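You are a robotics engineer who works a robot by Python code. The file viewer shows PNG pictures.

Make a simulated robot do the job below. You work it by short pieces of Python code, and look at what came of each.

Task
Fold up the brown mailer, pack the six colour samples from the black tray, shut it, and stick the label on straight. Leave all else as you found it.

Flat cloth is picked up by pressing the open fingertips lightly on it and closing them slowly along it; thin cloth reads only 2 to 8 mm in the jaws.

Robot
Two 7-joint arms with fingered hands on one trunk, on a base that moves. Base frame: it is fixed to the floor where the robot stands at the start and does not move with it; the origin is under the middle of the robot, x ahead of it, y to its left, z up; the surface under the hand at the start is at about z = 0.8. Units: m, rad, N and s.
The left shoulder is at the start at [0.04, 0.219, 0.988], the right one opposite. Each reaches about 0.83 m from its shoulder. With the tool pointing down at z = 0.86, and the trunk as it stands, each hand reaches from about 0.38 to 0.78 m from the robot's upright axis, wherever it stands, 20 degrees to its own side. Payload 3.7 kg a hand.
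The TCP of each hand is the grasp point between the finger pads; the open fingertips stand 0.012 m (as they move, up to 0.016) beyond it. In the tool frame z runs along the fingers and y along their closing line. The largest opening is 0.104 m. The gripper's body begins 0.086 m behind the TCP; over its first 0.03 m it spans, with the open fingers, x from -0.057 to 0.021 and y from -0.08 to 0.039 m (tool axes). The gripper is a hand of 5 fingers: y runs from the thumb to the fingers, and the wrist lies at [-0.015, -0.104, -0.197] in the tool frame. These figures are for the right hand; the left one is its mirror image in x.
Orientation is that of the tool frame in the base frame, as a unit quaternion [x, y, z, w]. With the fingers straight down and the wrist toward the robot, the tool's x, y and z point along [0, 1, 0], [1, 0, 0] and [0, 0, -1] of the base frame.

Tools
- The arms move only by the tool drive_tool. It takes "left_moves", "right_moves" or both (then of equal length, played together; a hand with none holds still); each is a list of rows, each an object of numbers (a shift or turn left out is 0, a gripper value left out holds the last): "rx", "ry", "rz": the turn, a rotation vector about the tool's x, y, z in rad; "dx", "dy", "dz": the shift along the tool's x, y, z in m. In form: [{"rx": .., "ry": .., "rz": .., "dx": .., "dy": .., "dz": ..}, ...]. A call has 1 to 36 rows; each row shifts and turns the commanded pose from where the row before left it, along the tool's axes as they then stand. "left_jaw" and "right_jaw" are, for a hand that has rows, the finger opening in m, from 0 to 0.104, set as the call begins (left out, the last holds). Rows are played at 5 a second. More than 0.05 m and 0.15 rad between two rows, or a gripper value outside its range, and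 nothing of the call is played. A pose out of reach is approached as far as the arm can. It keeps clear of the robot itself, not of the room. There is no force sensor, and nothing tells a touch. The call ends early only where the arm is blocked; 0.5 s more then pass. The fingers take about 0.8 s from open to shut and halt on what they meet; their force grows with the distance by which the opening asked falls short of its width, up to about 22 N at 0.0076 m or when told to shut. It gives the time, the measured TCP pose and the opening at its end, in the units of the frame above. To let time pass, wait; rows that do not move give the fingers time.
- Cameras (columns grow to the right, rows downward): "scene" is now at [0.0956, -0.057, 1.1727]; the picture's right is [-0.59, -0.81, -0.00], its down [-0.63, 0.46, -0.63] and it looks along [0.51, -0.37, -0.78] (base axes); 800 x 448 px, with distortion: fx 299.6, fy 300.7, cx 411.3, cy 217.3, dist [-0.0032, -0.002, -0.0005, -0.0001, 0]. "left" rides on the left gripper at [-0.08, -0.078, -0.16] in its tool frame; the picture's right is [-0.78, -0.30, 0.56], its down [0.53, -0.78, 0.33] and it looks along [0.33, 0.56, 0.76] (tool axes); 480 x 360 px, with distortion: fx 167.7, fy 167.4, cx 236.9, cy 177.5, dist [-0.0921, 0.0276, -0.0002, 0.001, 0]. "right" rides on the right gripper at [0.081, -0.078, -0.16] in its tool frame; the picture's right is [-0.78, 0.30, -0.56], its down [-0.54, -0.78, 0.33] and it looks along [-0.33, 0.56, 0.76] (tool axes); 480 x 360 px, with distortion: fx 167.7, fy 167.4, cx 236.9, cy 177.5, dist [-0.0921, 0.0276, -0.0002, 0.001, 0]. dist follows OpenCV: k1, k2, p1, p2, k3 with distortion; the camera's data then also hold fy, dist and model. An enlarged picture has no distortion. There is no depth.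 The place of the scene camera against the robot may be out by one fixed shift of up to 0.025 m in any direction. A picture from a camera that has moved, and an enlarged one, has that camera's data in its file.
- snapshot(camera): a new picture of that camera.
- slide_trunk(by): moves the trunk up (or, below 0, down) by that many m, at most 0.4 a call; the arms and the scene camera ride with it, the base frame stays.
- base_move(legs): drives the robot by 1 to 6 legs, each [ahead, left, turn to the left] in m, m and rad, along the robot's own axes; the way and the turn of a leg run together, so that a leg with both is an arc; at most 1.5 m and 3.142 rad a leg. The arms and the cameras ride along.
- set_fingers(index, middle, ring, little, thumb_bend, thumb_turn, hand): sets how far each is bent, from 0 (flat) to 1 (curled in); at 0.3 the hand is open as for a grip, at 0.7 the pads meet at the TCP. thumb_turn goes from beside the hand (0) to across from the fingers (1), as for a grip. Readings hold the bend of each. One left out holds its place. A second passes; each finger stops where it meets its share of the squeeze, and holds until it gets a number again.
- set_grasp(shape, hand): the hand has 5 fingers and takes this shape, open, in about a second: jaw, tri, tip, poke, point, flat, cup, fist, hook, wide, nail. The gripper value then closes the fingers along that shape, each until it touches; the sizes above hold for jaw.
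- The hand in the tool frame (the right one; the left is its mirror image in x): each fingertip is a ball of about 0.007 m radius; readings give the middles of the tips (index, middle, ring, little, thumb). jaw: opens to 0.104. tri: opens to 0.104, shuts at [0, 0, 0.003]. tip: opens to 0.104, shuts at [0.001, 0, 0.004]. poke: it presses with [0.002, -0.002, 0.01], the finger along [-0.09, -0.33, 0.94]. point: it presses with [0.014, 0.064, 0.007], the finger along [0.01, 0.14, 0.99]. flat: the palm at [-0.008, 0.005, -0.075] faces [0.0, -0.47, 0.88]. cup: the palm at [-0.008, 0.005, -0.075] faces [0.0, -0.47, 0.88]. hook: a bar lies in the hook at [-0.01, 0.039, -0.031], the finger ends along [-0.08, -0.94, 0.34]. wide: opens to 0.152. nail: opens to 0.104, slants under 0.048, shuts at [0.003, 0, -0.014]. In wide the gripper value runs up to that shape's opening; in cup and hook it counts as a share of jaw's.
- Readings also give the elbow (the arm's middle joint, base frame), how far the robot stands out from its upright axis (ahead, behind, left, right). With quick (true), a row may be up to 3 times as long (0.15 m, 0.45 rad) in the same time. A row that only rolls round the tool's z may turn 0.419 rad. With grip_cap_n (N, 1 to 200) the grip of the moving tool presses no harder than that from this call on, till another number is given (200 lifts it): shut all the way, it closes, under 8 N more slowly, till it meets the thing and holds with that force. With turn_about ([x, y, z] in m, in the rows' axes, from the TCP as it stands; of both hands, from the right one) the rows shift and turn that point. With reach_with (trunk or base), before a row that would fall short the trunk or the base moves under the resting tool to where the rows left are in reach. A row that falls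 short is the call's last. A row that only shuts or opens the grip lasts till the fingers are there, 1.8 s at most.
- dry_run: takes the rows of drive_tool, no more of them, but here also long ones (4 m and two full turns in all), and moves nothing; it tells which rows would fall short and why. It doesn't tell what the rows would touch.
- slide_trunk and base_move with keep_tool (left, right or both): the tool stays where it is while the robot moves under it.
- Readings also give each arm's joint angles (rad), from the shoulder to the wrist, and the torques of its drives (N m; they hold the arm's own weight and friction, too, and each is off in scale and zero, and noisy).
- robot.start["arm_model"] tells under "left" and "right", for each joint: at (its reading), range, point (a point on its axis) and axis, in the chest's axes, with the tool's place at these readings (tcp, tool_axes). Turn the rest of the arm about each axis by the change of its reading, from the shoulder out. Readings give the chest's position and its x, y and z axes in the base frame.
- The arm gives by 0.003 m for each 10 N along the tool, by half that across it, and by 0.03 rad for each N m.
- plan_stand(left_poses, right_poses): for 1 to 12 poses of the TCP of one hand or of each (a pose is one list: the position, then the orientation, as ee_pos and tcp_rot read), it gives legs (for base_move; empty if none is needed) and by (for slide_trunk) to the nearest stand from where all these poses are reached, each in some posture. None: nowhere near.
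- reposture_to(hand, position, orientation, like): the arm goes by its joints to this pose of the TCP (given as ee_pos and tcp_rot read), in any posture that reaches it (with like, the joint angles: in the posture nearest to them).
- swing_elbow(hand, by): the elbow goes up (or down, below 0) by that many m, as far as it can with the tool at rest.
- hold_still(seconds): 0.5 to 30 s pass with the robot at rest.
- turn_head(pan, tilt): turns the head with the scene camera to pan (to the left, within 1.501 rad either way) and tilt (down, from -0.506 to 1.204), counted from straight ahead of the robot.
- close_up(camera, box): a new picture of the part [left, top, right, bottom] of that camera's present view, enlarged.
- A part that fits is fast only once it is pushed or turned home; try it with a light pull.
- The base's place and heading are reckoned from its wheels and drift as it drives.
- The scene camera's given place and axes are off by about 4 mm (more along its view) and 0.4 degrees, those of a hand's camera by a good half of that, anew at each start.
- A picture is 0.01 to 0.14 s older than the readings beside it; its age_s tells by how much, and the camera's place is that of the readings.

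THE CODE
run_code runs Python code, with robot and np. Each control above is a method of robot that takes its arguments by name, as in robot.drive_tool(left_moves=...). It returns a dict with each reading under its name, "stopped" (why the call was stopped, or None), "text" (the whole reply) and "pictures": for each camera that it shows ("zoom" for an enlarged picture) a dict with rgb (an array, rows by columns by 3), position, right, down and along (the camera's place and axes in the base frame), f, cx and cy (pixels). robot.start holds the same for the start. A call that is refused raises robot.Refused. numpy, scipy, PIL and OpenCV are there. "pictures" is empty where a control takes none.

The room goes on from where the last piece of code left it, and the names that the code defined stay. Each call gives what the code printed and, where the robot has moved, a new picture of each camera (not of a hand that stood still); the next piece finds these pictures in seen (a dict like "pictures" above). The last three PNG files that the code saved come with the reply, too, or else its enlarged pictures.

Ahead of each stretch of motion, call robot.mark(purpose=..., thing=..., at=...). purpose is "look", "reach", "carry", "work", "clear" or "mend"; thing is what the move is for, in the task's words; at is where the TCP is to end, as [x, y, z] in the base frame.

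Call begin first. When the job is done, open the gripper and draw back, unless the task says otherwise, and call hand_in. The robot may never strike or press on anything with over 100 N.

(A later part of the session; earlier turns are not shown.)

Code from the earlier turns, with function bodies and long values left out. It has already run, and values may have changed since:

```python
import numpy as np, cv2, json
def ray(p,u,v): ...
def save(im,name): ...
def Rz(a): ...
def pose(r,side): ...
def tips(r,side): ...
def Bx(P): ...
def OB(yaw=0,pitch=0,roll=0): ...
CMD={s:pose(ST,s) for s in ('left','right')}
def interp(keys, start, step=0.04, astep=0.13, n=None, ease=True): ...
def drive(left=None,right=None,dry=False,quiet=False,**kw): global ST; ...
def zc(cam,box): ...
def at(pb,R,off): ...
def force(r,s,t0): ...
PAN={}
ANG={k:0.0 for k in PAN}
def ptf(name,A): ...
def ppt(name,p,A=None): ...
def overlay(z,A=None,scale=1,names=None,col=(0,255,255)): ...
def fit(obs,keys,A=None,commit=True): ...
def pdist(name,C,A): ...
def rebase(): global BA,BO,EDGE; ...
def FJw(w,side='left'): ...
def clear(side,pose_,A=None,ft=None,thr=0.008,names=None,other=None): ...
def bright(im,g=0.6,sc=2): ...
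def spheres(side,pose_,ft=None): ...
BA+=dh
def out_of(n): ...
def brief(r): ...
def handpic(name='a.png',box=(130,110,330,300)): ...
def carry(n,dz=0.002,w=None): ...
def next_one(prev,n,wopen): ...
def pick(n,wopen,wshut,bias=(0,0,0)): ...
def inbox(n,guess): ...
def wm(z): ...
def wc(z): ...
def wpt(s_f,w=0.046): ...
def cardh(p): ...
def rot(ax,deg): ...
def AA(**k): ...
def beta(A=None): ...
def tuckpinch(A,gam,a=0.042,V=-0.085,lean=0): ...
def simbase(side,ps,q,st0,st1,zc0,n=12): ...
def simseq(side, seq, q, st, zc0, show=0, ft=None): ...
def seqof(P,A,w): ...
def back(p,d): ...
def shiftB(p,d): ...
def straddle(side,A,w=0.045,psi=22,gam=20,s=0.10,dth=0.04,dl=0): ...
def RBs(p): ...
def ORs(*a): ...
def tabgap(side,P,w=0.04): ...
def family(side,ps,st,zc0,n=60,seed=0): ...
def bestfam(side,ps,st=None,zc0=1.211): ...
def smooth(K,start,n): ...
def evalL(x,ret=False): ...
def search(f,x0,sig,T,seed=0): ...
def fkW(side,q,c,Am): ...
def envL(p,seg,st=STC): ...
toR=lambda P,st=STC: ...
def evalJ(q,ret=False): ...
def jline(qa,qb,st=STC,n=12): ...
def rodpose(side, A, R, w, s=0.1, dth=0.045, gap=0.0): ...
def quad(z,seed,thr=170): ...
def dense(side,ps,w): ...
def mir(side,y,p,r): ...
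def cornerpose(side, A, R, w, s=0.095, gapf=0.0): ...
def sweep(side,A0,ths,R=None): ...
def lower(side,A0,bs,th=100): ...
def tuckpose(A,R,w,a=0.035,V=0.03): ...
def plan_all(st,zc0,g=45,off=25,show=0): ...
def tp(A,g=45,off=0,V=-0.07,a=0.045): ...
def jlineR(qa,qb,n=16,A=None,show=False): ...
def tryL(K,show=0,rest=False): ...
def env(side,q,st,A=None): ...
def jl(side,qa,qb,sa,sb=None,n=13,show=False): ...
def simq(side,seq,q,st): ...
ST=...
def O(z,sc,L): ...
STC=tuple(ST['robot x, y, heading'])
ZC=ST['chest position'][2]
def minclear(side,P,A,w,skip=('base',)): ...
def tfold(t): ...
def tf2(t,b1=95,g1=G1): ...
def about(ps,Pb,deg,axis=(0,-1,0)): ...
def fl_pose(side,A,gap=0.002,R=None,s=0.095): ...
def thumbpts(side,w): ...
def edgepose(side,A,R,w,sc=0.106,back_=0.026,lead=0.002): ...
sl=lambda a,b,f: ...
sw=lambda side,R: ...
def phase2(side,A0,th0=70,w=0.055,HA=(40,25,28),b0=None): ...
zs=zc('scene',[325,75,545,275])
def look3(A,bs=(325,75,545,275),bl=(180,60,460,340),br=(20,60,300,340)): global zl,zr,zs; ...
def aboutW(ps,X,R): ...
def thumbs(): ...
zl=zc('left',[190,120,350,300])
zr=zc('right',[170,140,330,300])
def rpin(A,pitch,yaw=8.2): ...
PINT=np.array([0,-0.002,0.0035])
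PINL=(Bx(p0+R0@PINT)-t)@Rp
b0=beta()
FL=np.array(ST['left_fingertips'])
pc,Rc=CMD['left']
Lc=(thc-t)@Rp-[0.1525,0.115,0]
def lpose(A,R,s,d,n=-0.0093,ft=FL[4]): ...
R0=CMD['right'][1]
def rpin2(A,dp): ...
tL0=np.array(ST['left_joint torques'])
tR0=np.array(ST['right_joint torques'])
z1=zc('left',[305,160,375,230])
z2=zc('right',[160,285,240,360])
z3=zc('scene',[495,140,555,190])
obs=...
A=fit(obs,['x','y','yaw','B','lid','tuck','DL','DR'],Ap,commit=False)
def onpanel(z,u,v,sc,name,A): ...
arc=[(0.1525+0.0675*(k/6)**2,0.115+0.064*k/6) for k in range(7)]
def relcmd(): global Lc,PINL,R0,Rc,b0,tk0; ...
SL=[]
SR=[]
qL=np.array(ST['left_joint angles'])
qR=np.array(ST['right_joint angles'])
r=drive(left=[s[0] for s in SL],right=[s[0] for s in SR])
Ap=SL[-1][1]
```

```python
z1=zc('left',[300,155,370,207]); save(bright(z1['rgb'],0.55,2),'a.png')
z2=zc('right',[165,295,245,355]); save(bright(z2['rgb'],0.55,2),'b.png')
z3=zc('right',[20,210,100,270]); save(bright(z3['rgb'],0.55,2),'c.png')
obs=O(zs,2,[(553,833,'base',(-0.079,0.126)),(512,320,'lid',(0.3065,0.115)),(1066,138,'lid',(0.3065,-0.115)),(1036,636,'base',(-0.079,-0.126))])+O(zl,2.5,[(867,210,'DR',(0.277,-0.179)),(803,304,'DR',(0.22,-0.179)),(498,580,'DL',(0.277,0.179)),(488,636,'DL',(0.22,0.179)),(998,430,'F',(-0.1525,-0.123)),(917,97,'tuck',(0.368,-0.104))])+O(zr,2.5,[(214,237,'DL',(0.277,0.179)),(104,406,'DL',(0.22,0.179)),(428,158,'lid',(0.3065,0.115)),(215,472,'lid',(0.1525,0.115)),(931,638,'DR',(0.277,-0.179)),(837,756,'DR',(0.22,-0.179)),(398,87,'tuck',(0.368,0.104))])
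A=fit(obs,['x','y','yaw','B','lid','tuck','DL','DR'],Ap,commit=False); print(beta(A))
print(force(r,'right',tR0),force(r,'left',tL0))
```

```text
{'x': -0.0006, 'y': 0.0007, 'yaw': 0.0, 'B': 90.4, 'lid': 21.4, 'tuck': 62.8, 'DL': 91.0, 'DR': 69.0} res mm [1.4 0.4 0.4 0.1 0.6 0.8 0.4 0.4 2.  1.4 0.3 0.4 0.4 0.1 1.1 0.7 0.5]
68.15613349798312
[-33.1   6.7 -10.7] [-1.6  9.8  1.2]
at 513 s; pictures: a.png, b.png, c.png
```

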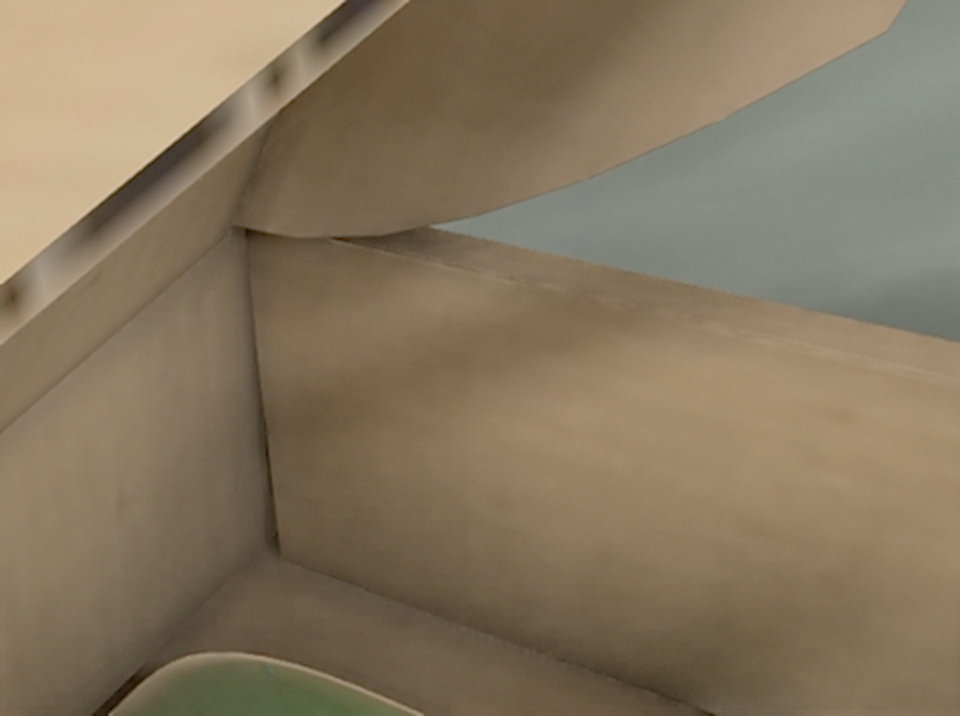

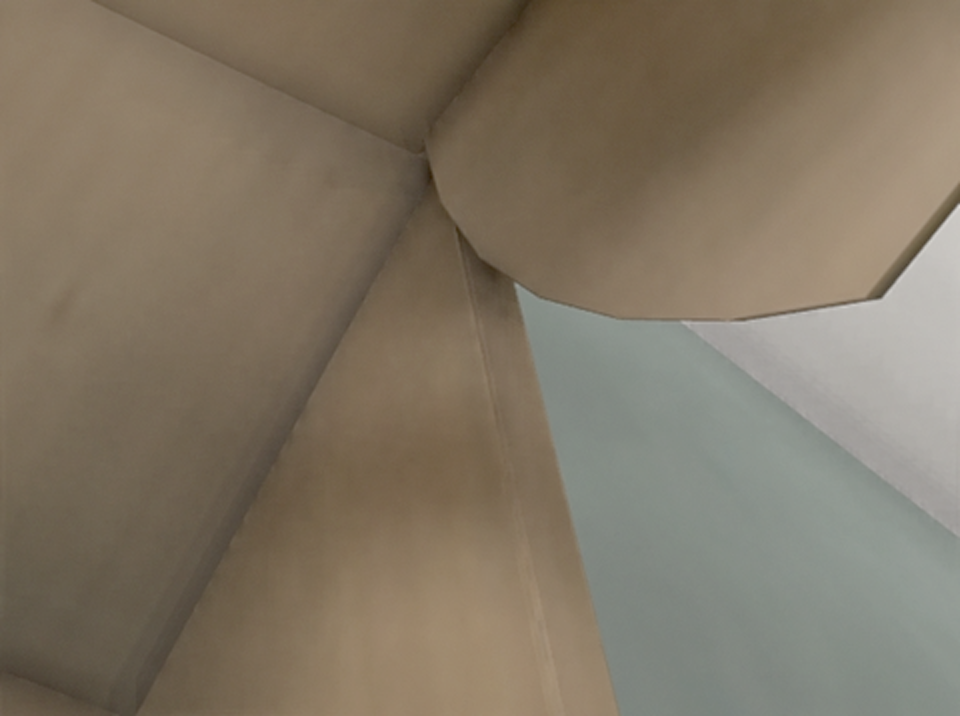

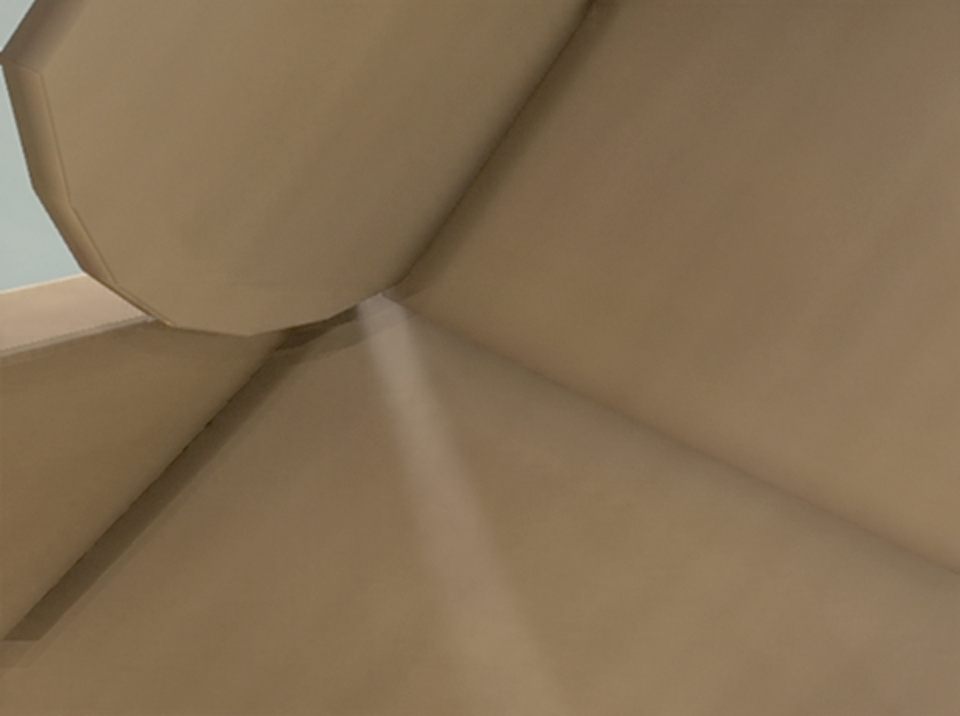

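```python
def ry(z,u,v,sc=2):
    o,d=ray(z,(u+0.5)/sc-0.5,(v+0.5)/sc-0.5); return Bx(o),Rz(-BA)@d
def tri2(a,b):
    (o1,d1),(o2,d2)=a,b; k=np.linalg.lstsq(np.c_[d1,-d2],o2-o1,rcond=None)[0]; X1=o1+k[0]*d1; X2=o2+k[1]*d2; return (X1+X2)/2,np.linalg.norm(X1-X2)
PL=[(237,227),(297,238),(375,237),(478,215),(595,176),(727,118),(886,32)]; PR=[(428,140),(444,207),(479,257),(539,296),(617,318),(734,320),(883,296)]
for a,b in zip(PL,PR):
    X,e=tri2(ry(z1,*a),ry(z2,*b)); print((X*1000).round(1),round(e*1000,1))
def line2(za,pa,zb,pb,Us=(0.065,0.055,0.045,0.0)):
    o,d1=ry(za,*pa[0]); _,d2=ry(za,*pa[1]); n1=np.cross(d1,d2); c1=n1@o
    o,d1=ry(zb,*pb[0]); _,d2=ry(zb,*pb[1]); n2=np.cross(d1,d2); c2=n2@o
    return np.array([np.linalg.solve(np.array([n1,n2,[1,0,0]]),[c1,c2,U]) for U in Us])
print((line2(z1,[(335,238),(960,385)],z2,[(457,228),(560,715)])*1000).round(1))
print((line2(z1,[(432,226),(960,341)],z2,[(514,280),(618,715)])*1000).round(1))
```

```text
[  76.8 -114.2   77.7] 1.5
[  69.2 -118.2   74.8] 0.9
[  58.  -121.1   76.4] 1.0
[  43.8 -124.4   82.1] 0.5
[  28.8 -127.5   90.7] 0.1
[  14.3 -132.6  101.7] 1.2
[  -1.6 -137.9  116.2] 2.8
[[  65.  -124.1   71.5]
 [  55.  -124.7   71. ]
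 [  45.  -125.2   70.6]
 [   0.  -127.8   68.6]]
[[  65.  -132.9   71.4]
 [  55.  -132.7   71.7]
 [  45.  -132.4   71.9]
 [   0.  -131.3   73.1]]
at 513 s; pictures: none, as the robot has not moved
```

```python
ANG.update(A); rebase(); thumbs()
pl=pose(ST,'left'); F0=np.array(ST['left_fingertips']); print(F0.tolist(),ST['left_bend'])
Rp,t=ptf('lid',ANG)
for i in range(3):
    for y in np.arange(0.05,0.0,-0.0005):
        F=F0.copy(); F[i,1]=y; F[i,2]=F0[i,2]+0.001; C,r_,nm=spheres('left',pl,F); i0=nm.index('f%d'%i); d=pdist('lid',C[i0:i0+7],ANG)-r_[i0:i0+7]
        if d.min()<0: break
    print(i,'y',round(y,4),'bend',round(0.3+(0.059-y)/0.13,3),d.round(4),((C[i0+6]-t)@Rp-[0.1525,0,0]).round(4))
```

```text
frame [ 0.437  -0.4012  0.8   ] 18.455222116084485 edge -0.10688810282078991
left [-36.6  29.  -21. ] thumb [-0.0032  0.1207  0.1388] on flap [ 0.088   0.0526 -0.0067] {'lid': ('f0', 17), 'tuck': ('f0', 19), 'DL': ('tip4', -2)}
right [ 6.8 70.8 -3.5] thumb [-0.0214 -0.0501  0.217 ] on flap [ 0.1673 -0.0145  0.0751] {'tuck': ('tip0', -4)}
[[-0.0061, 0.0498, 0.0044], [0.0112, 0.0491, 0.0039], [0.0281, 0.05, 0.0003], [0.0423, 0.0499, -0.0156], [-0.0001, -0.0506, 0.0028]] [0.37, 0.38, 0.38, 0.38, 0.39, 0.98]
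0 y 0.018 bend 0.615 [ 0.0171  0.0143  0.0126  0.011   0.0087  0.0051 -0.0004] [ 0.0973  0.0886 -0.0076]
1 y 0.011 bend 0.669 [ 0.0324  0.0285  0.0254  0.0243  0.0197  0.0124 -0.0002] [ 0.0876  0.1046 -0.0078]
2 y 0.0005 bend 0.75 [0.0461 0.039  0.0308 0.0239 0.0177 0.0099 0.0016] [ 0.0802  0.1232 -0.0051]
at 513 s; pictures: none, as the robot has not moved
```

```python
robot.mark(purpose='work',thing='lid of the brown mailer',at=CMD['left'][0].round(4).tolist())
r=robot.set_fingers(index=0.622,middle=0.672,hand='left'); ST=r
print(r['left_bend'],r['left_fingertips'],r['stopped']); thumbs()
Rp,t=ptf('lid',ANG); print(((Bx(tips(ST,'left'))-t)@Rp-[0.1525,0,0]).round(4))
z1=zc('scene',[405,120,485,190]); save(overlay(dict(z1,rgb=bright(z1['rgb'],0.7,1)),ANG,scale=1.5),'a.png')
z2=zc('left',[170,130,290,220]); save(overlay(dict(z2,rgb=bright(z2['rgb'],0.6,1)),ANG,scale=2),'b.png')
```

```text
[0.62, 0.59, 0.38, 0.38, 0.36, 0.98] [[-0.0065, 0.0183, 0.0037], [0.0109, 0.0189, 0.0055], [0.0281, 0.05, 0.0003], [0.0423, 0.0499, -0.0156], [-0.0007, -0.0508, 0.0025]] None
left [-36.6  29.  -21. ] thumb [-0.0035  0.1206  0.1392] on flap [ 0.0884  0.0528 -0.0065] {'lid': ('tip0', 0), 'tuck': ('f0', 15), 'DL': ('tip4', -2)}
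right [ 6.8 70.8 -3.5] thumb [-0.0216 -0.05    0.2169] on flap [ 0.1673 -0.0147  0.0753] {'tuck': ('tip0', -4)}
[[ 0.0988  0.0892 -0.008 ]
 [ 0.088   0.101  -0.015 ]
 [ 0.0868  0.1049 -0.0507]
 [ 0.0924  0.1241 -0.0579]
 [ 0.0884  0.1206  0.0529]]
at 515 s; pictures: scene, left, a.png, b.png
```

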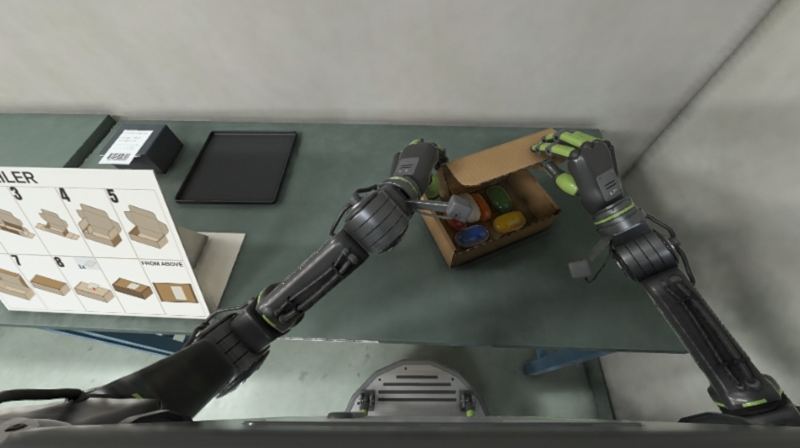

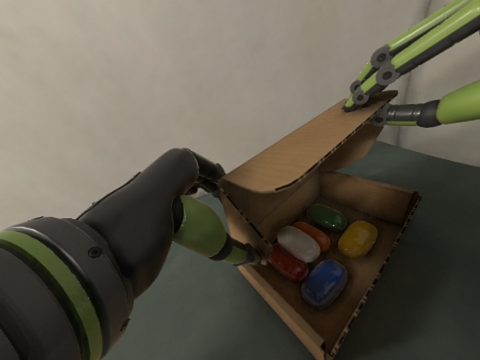

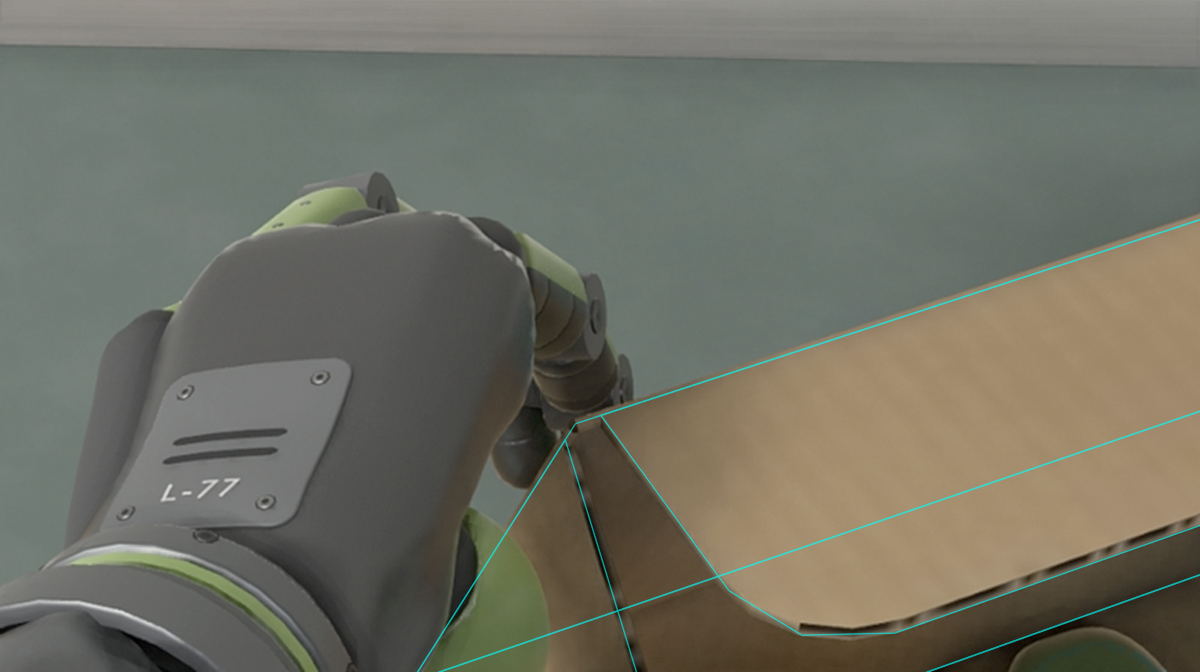

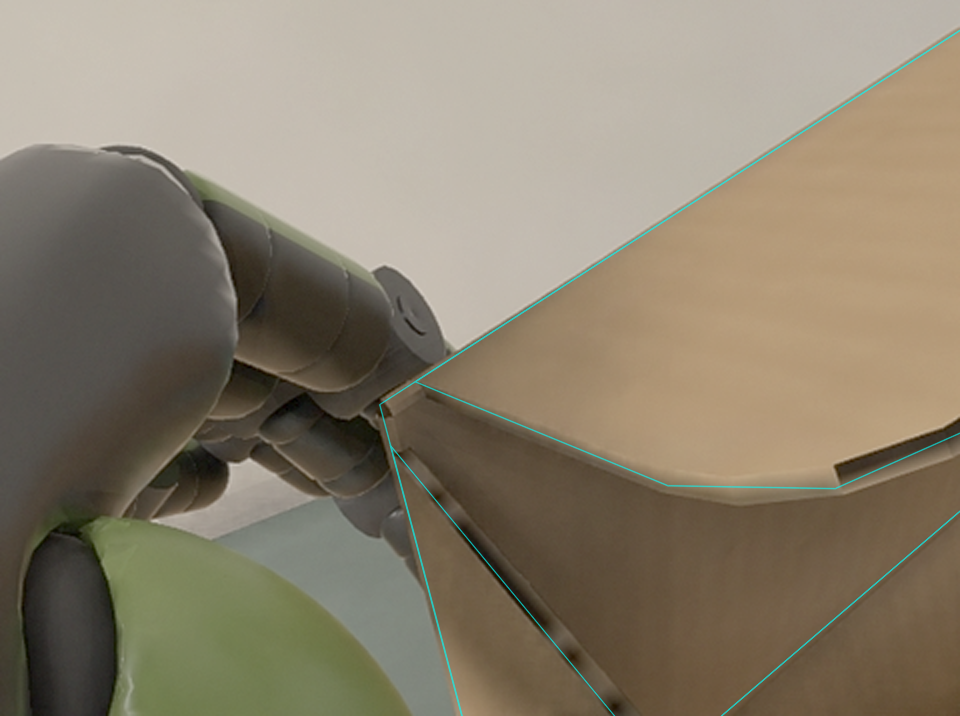

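```python
qR=np.array(ST['right_joint angles']); qL=np.array(ST['left_joint angles'])
WT=0.05; FR_=FJw(WT,'right')
def rth(A,R,s,d,n=-0.0085,w=WT): return at(ppt('DR',(0.1525+s,-0.115-d,n),A),R,FJw(w,'right')[4])
A9=AA(DR=90)
for Y in ((7,60,0),(0,55,0),(0,45,0),(0,50,8),(5,50,10),(-5,50,0),(10,50,15)):
    R=OB(*Y); ps=rth(A9,R,0.09,0.05); D=dense('right',ps,WT)
    print(Y,{n:(round((pdist(n,D['f'][0],A9)-D['f'][1]).min()*1000),round((pdist(n,D['th'][0],A9)-D['th'][1]).min()*1000)) for n in ('lid','tuck','DR')},simseq('right',seqof(interp([ps],CMD['right']),A9,WT),qR,STC,ZC))
def tuckR(A,R,w=WT,a=0.035,V=-0.02): return at(ppt('tuck',(0.3065+a,V,-0.0093),A),R,FJw(w,'right')[4])
for b_,tk in ((42,55),(42,70),(42,85),(42,103),(30,103),(20,103)):
  for p in (-10,0,10,20,30,40,50,60):
    A_=AA(beta=b_,tuck=tk,DL=88,DR=88); ps=tuckR(A_,OB(5,p,0)); D=dense('right',ps,WT)
    g=min((pdist(n,D['f'][0],A_)-D['f'][1]).min() for n in ('lid','tuck')); Rp,t=ptf('lid',A_); T=(Bx(ps[0]+ps[1]@np.array(FR_[0]))-t)@Rp-[0.3065,0,0]
    print('(%d,%d,p%d: gap %d idx s%d n%d)'%(b_,tk,p,g*1000,T[0]*1000,-T[2]*1000),end=' ')
  print()
```

```text
(7, 60, 0) {'lid': (-8, 42), 'tuck': (-4, 41), 'DR': (-9, -1)} (array([ 0.0721,  0.8822, -0.3128,  1.7213,  0.0311,  0.2871,  0.8338]), 'err 0.0000 marg 0.55 card 0.602 cab 0.162 lid 0.137 table 0.121 sw 0.37 dq 0.10')
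(0, 55, 0) {'lid': (-7, 42), 'tuck': (-4, 30), 'DR': (-8, -3)} (array([ 0.044 ,  0.8594, -0.2779,  1.8357,  0.0449,  0.0342,  0.7894]), 'err 0.0000 marg 0.53 card 0.602 cab 0.160 lid 0.123 table 0.119 sw 0.37 dq 0.08')
(0, 45, 0) {'lid': (-8, 42), 'tuck': (-4, 16), 'DR': (-8, -3)} (array([ 0.2269,  1.0294, -0.4989,  1.8798,  0.1522, -0.151 ,  0.8591]), 'err 0.0001 marg 0.51 card 0.599 cab 0.160 lid 0.109 table 0.122 sw 0.36 dq 0.13')
(0, 50, 8) {'lid': (1, 42), 'tuck': (7, 26), 'DR': (1, -1)} (array([ 0.1302,  0.9611, -0.3839,  1.8279,  0.1587, -0.0247,  0.9148]), 'err 0.0001 marg 0.52 card 0.600 cab 0.160 lid 0.119 table 0.120 sw 0.37 dq 0.09')
(5, 50, 10) {'lid': (1, 42), 'tuck': (8, 31), 'DR': (1, 0)} (array([ 0.2264,  1.0407, -0.5138,  1.7607,  0.1689,  0.1052,  1.0135]), 'err 0.0001 marg 0.53 card 0.600 cab 0.161 lid 0.124 table 0.122 sw 0.37 dq 0.14')
(-5, 50, 0) {'lid': (-6, 42), 'tuck': (-3, 21), 'DR': (-6, -5)} (array([ 0.0626,  0.8525, -0.2854,  1.9094,  0.0655, -0.1767,  0.7683]), 'err 0.0000 marg 0.51 card 0.600 cab 0.158 lid 0.112 table 0.118 sw 0.36 dq 0.11')
(10, 50, 15) {'lid': (3, 42), 'tuck': (12, 37), 'DR': (3, 0)} (array([ 0.3598,  1.0945, -0.6754,  1.669 ,  0.1584,  0.2528,  1.1708]), 'err 0.0002 marg 0.54 card 0.600 cab 0.162 lid 0.129 table 0.125 sw 0.37 dq 0.20')
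(42,55,p-10: gap 1 idx s-27 n9) (42,55,p0: gap 10 idx s-21 n18) (42,55,p10: gap 18 idx s-12 n26) (42,55,p20: gap 24 idx s-3 n32) (42,55,p30: gap 30 idx s6 n37) (42,55,p40: gap 36 idx s17 n40) (42,55,p50: gap 42 idx s28 n41) (42,55,p60: gap 48 idx s40 n40) 
(42,70,p-10: gap -5 idx s-34 n2) (42,70,p0: gap 4 idx s-28 n12) (42,70,p10: gap 12 idx s-19 n20) (42,70,p20: gap 18 idx s-10 n26) (42,70,p30: gap 23 idx s0 n31) (42,70,p40: gap 27 idx s10 n33) (42,70,p50: gap 33 idx s21 n34) (42,70,p60: gap 39 idx s33 n33) 
(42,85,p-10: gap -7 idx s-43 n-1) (42,85,p0: gap 0 idx s-36 n7) (42,85,p10: gap 7 idx s-28 n15) (42,85,p20: gap 14 idx s-18 n22) (42,85,p30: gap 18 idx s-8 n26) (42,85,p40: gap 21 idx s2 n29) (42,85,p50: gap 25 idx s13 n30) (42,85,p60: gap 30 idx s24 n29) 
(42,103,p-10: gap -6 idx s-54 n-3) (42,103,p0: gap -2 idx s-47 n5) (42,103,p10: gap 5 idx s-39 n13) (42,103,p20: gap 11 idx s-30 n19) (42,103,p30: gap 16 idx s-19 n24) (42,103,p40: gap 19 idx s-8 n27) (42,103,p50: gap 20 idx s2 n28) (42,103,p60: gap 22 idx s13 n27) 
(30,103,p-10: gap -9 idx s-59 n-15) (30,103,p0: gap -8 idx s-55 n-5) (30,103,p10: gap -3 idx s-48 n4) (30,103,p20: gap 4 idx s-41 n12) (30,103,p30: gap 10 idx s-31 n18) (30,103,p40: gap 16 idx s-21 n24) (30,103,p50: gap 19 idx s-10 n27) (30,103,p60: gap 20 idx s0 n28) 
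(20,103,p-10: gap -9 idx s-62 n-26) (20,103,p0: gap -9 idx s-59 n-15) (20,103,p10: gap -8 idx s-55 n-5) (20,103,p20: gap -3 idx s-48 n4) (20,103,p30: gap 4 idx s-41 n12) (20,103,p40: gap 11 idx s-31 n19) (20,103,p50: gap 16 idx s-21 n24) (20,103,p60: gap 19 idx s-10 n27)
at 515 s; pictures: none, as the robot has not moved
```

```python
RF=OB(6,50,15); p0,R0=CMD['right']; th0=Bx(p0+R0@np.array(FR_[4])); print(th0)
def thp(P,R): return at(P,R,FR_[4])
PRE=rth(AA(DR=69),RF,0.092,0.05,n=-0.018); thP=Bx(PRE[0]+PRE[1]@np.array(FR_[4])); print(thP)
K=[thp((th0[0]-0.008,-0.10,th0[2]+0.002),sl(R0,RF,0.25)),thp((th0[0]-0.008,-0.148,th0[2]-0.008),sl(R0,RF,0.55)),thp((thP[0]-0.008,-0.158,thP[2]+0.015),sl(R0,RF,0.85)),PRE]
P=[CMD['right']]*2+smooth(K,CMD['right'],11)
for ps in P:
    print(Bx(ps[0]+ps[1]@np.array(FR_[4])).round(3),[{k:v for k,v in clear('right',ps,A_,FR_,thr=0.015).items()} for A_ in (AA(tuck=55),AA(beta=72,tuck=52))])
print(simseq('right',seqof(P,ANG,WT),qR,STC,ZC))
```

```text
[-0.0273 -0.0516  0.1915]
[ 0.0069 -0.1497  0.1472]
[-0.027 -0.052  0.191] [{}, {'tuck': ('tip0', 6)}]
[-0.027 -0.052  0.191] [{}, {'tuck': ('tip0', 6)}]
[-0.029 -0.06   0.192] [{}, {'tuck': ('tip0', 7)}]
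[-0.031 -0.076  0.193] [{}, {'tuck': ('tip0', 7)}]
[-0.034 -0.094  0.194] [{}, {'tuck': ('tip0', 7)}]
[-0.037 -0.112  0.192] [{}, {'tuck': ('tip0', 4)}]
[-0.04  -0.13   0.189] [{}, {'tuck': ('tip0', 8)}]
[-0.037 -0.145  0.185] [{'DR': ('tip4', 12)}, {'DR': ('tip4', 14)}]
[-0.028 -0.155  0.179] [{'DR': ('tip4', 11)}, {'DR': ('tip4', 11)}]
[-0.014 -0.159  0.172] [{'DR': ('th', 14)}, {'DR': ('tip4', 12)}]
[-0.002 -0.158  0.163] [{'DR': ('th', 13)}, {'DR': ('th', 12)}]
[ 0.005 -0.153  0.153] [{'DR': ('th', 9)}, {'DR': ('th', 7)}]
[ 0.007 -0.15   0.147] [{'DR': ('th', 6)}, {'DR': ('th', 4)}]
(array([ 0.369 ,  1.08  , -0.6385,  1.6283,  0.1287,  0.2183,  1.2091]), 'err 0.0002 marg 0.51 card 0.591 cab 0.154 lid 0.132 table 0.115 sw 0.36 dq 0.13')
at 515 s; pictures: none, as the robot has not moved
```

```python
robot.mark(purpose='reach',thing='right dust flap of the mailer',at=PRE[0].round(4).tolist())
r=drive(right=P,right_jaw=WT)
look3(AA(tuck=55),bs=(400,100,600,280),bl=(200,60,460,340),br=(0,60,300,340))
```

```text
t 518.7
right tcp [ 0.025  -0.1552  0.1745] meas-cmd mm [-1.9 -0.6  1.4] rot [-0.004  0.001 -0.002] w 0.0505 elbow [-0.476 -0.171  0.276] q [ 0.36  1.09 -0.63  1.65  0.15  0.21  1.19]
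   tips [[0.0488, -0.1529, 0.1982], [0.0507, -0.1688, 0.1943], [0.0501, -0.1852, 0.1918], [0.0438, -0.2035, 0.1965], [0.0051, -0.1499, 0.1474]]
at 519 s; pictures: scene, right, a.png, b.png, c.png
```

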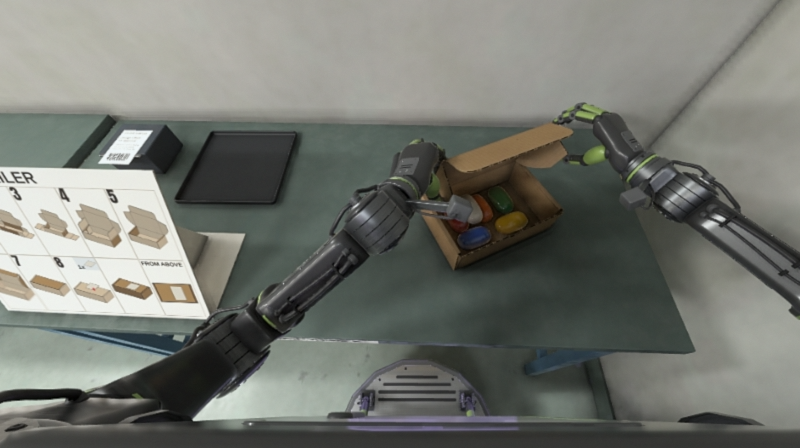

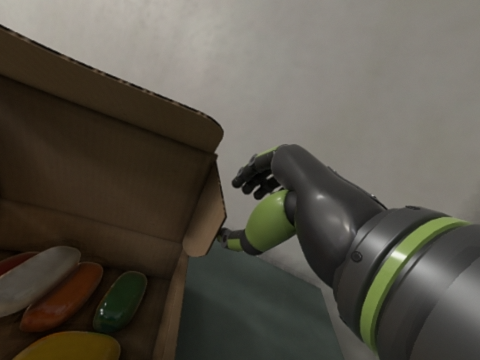

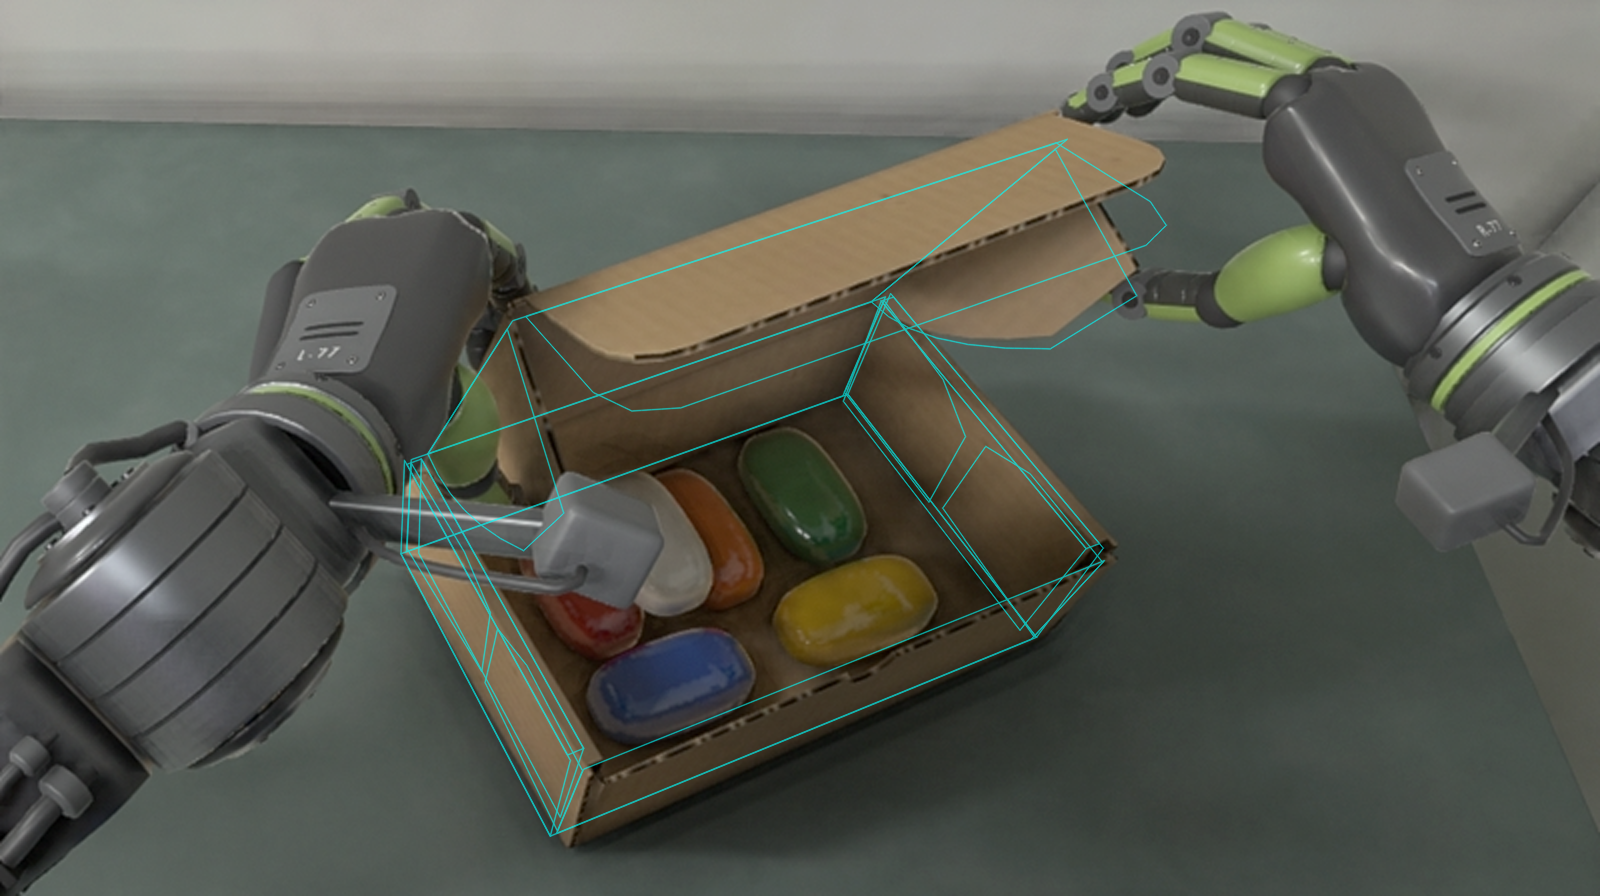

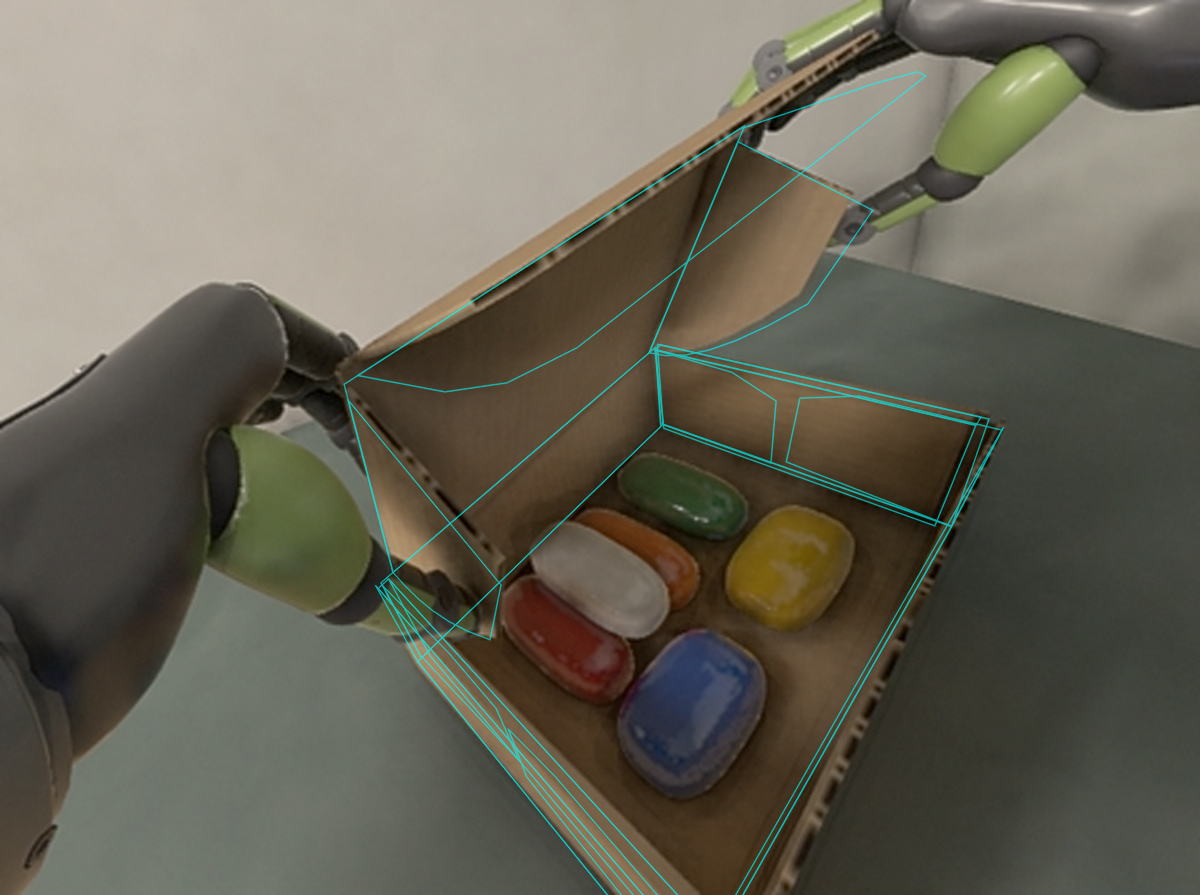

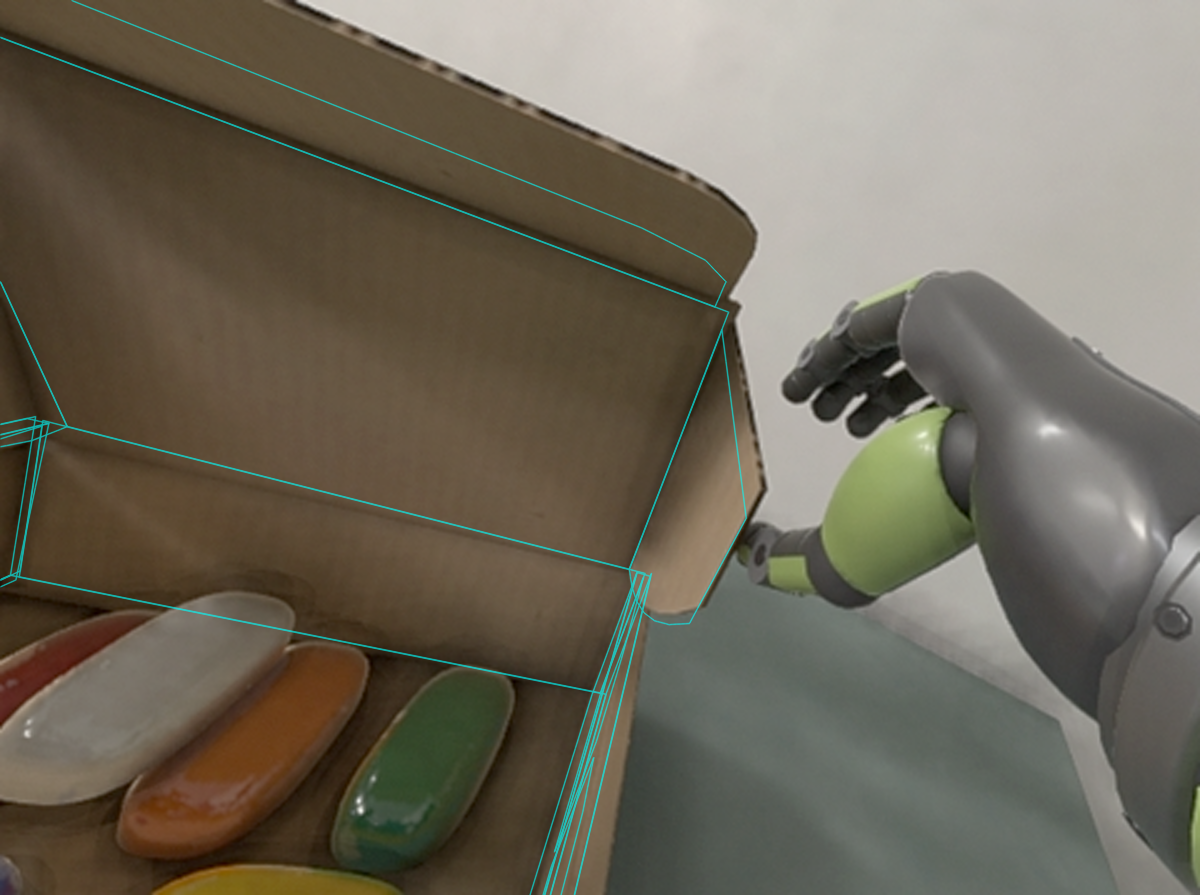

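```python
obs=O(zs,2,[(570,848,'base',(-0.079,0.126)),(515,300,'lid',(0.3065,0.115)),(1056,112,'lid',(0.3065,-0.115)),(1048,637,'base',(-0.079,-0.126)),(1138,268,'DR',(0.277,-0.179)),(1055,334,'DR',(0.22,-0.179)),(1164,162,'tuck',(0.368,-0.104)),(634,359,'tuck',(0.374,0.09))])+O(zl,2.5,[(851,192,'DR',(0.277,-0.179)),(797,292,'DR',(0.22,-0.179)),(504,560,'DL',(0.277,0.179)),(1005,425,'F',(-0.1525,-0.123)),(471,301,'tuck',(0.374,0.09))])+O(zr,2.5,[(737,304,'lid',(0.3065,-0.115)),(766,488,'DR',(0.277,-0.179)),(705,606,'DR',(0.22,-0.179)),(630,571,'lid',(0.1525,-0.115)),(757,232,'tuck',(0.368,-0.104))])
A=fit(obs,['x','y','yaw','B','lid','tuck','DL','DR'],AA(tuck=45,beta=72),commit=False); print(beta(A))
ANG.update(A); rebase(); thumbs()
Rp,t=ptf('lid',ANG); print(((Bx(tips(ST,'left'))-t)@Rp-[0.1525,0,0]).round(4),ST['left_bend'])
save(overlay(dict(zs,rgb=bright(zs['rgb'],0.8,1)),ANG,scale=2),'a.png')
```

```text
{'x': -0.0044, 'y': -0.0015, 'yaw': 0.5, 'B': 85.8, 'lid': 22.7, 'tuck': 49.3, 'DL': 93.6, 'DR': 66.8} res mm [ 4.4  4.   0.7  2.4  1.4  2.7  2.9 12.1  1.2  0.6  4.6  3.2 11.3  1.3  0.9  1.3  2.   7.6]
71.54393323388616
frame [ 0.4333 -0.404   0.8   ] 18.94267746023656 edge -0.10245154469085781
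left [-37.1  29.  -21. ] thumb [-0.0001  0.1201  0.1394] on flap [ 0.0864  0.0598 -0.0089] {'lid': ('tip0', -7), 'tuck': ('f0', 7), 'DL': ('tip4', 0)}
right [ 5.5 50.  15. ] thumb [ 0.0083 -0.1485  0.1474] on flap [ 0.0913 -0.059  -0.0112] {'DR': ('th', 0)}
[[ 0.099   0.0915 -0.0013]
 [ 0.0894  0.1055 -0.0017]
 [ 0.0905  0.1053 -0.0452]
 [ 0.0964  0.1245 -0.0521]
 [ 0.0864  0.1201  0.0602]] [0.62, 0.67, 0.38, 0.38, 0.36, 0.97]
at 519 s; pictures: a.png
```

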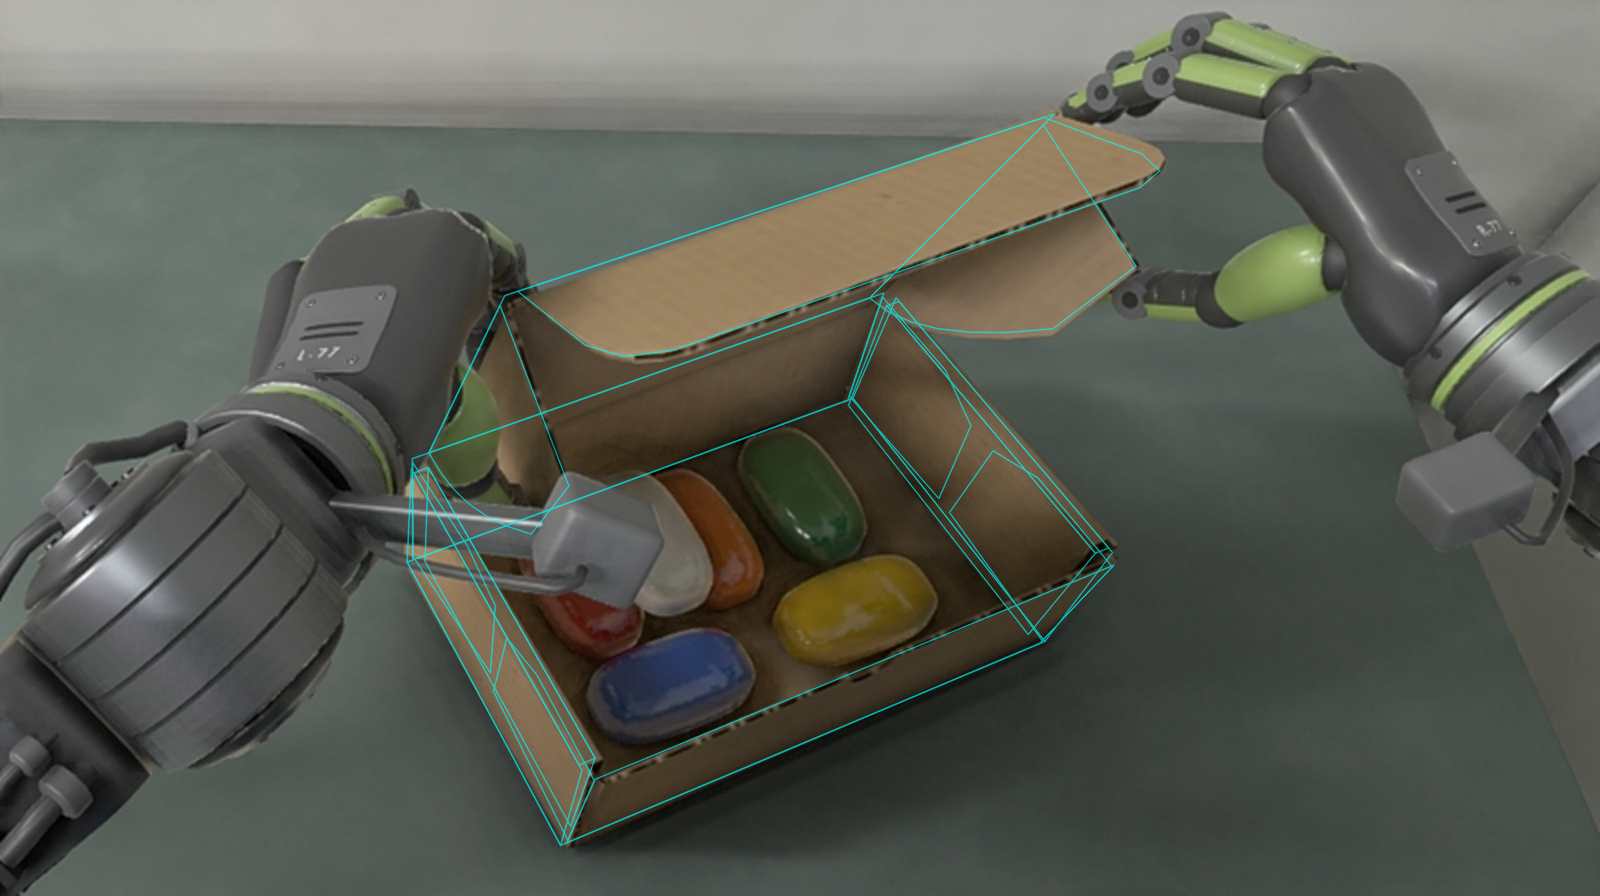

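```python
ob2=[o for o in obs if o[3]!='tuck']
A=fit(ob2,['x','y','yaw','B','lid','DL','DR'],ANG,commit=False); print(beta(A))
A=fit([o for o in obs if o[3]=='tuck'],['tuck'],A,commit=False)
ANG.update(A); rebase(); thumbs()
Rp,t=ptf('lid',ANG); print(((Bx(tips(ST,'left'))-t)@Rp-[0.1525,0,0]).round(4),ST['left_bend'])
save(overlay(dict(zs,rgb=bright(zs['rgb'],0.8,1)),ANG,scale=2),'a.png')
save(overlay(dict(zr,rgb=bright(zr['rgb'],0.8,1)),ANG,scale=2.5),'b.png')
z3=zc('left',[195,195,285,275]); save(overlay(dict(z3,rgb=bright(z3['rgb'],0.6,1)),ANG,scale=2),'c.png')
```

```text
{'x': -0.0003, 'y': -0.0015, 'yaw': 1.1, 'B': 88.4, 'lid': 19.6, 'DL': 91.1, 'DR': 68.6} res mm [0.3 1.2 0.5 1.  0.7 1.7 1.7 1.7 0.7 2.4 0.6 0.6 1.  1.3]
71.95070615954927
{'tuck': 48.9} res mm [ 1.6 15.8 15.4  6. ]
frame [ 0.4335 -0.4056  0.8   ] 20.035943878071226 edge -0.10211843154191591
left [-38.2  29.  -21. ] thumb [0.0026 0.1216 0.1394] on flap [ 0.0839  0.055  -0.0077] {'lid': ('tip0', -2), 'tuck': ('f0', 11), 'DL': ('tip4', -1)}
right [ 4.4 50.  15. ] thumb [ 0.0058 -0.1471  0.1474] on flap [ 0.0905 -0.058  -0.0118] {'DR': ('th', 1)}
[[ 0.0971  0.0919 -0.0057]
 [ 0.0875  0.1059 -0.0065]
 [ 0.0889  0.1049 -0.0499]
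 [ 0.0948  0.1241 -0.0571]
 [ 0.0839  0.1216  0.0552]] [0.62, 0.67, 0.38, 0.38, 0.36, 0.97]
at 519 s; pictures: a.png, b.png, c.png
```

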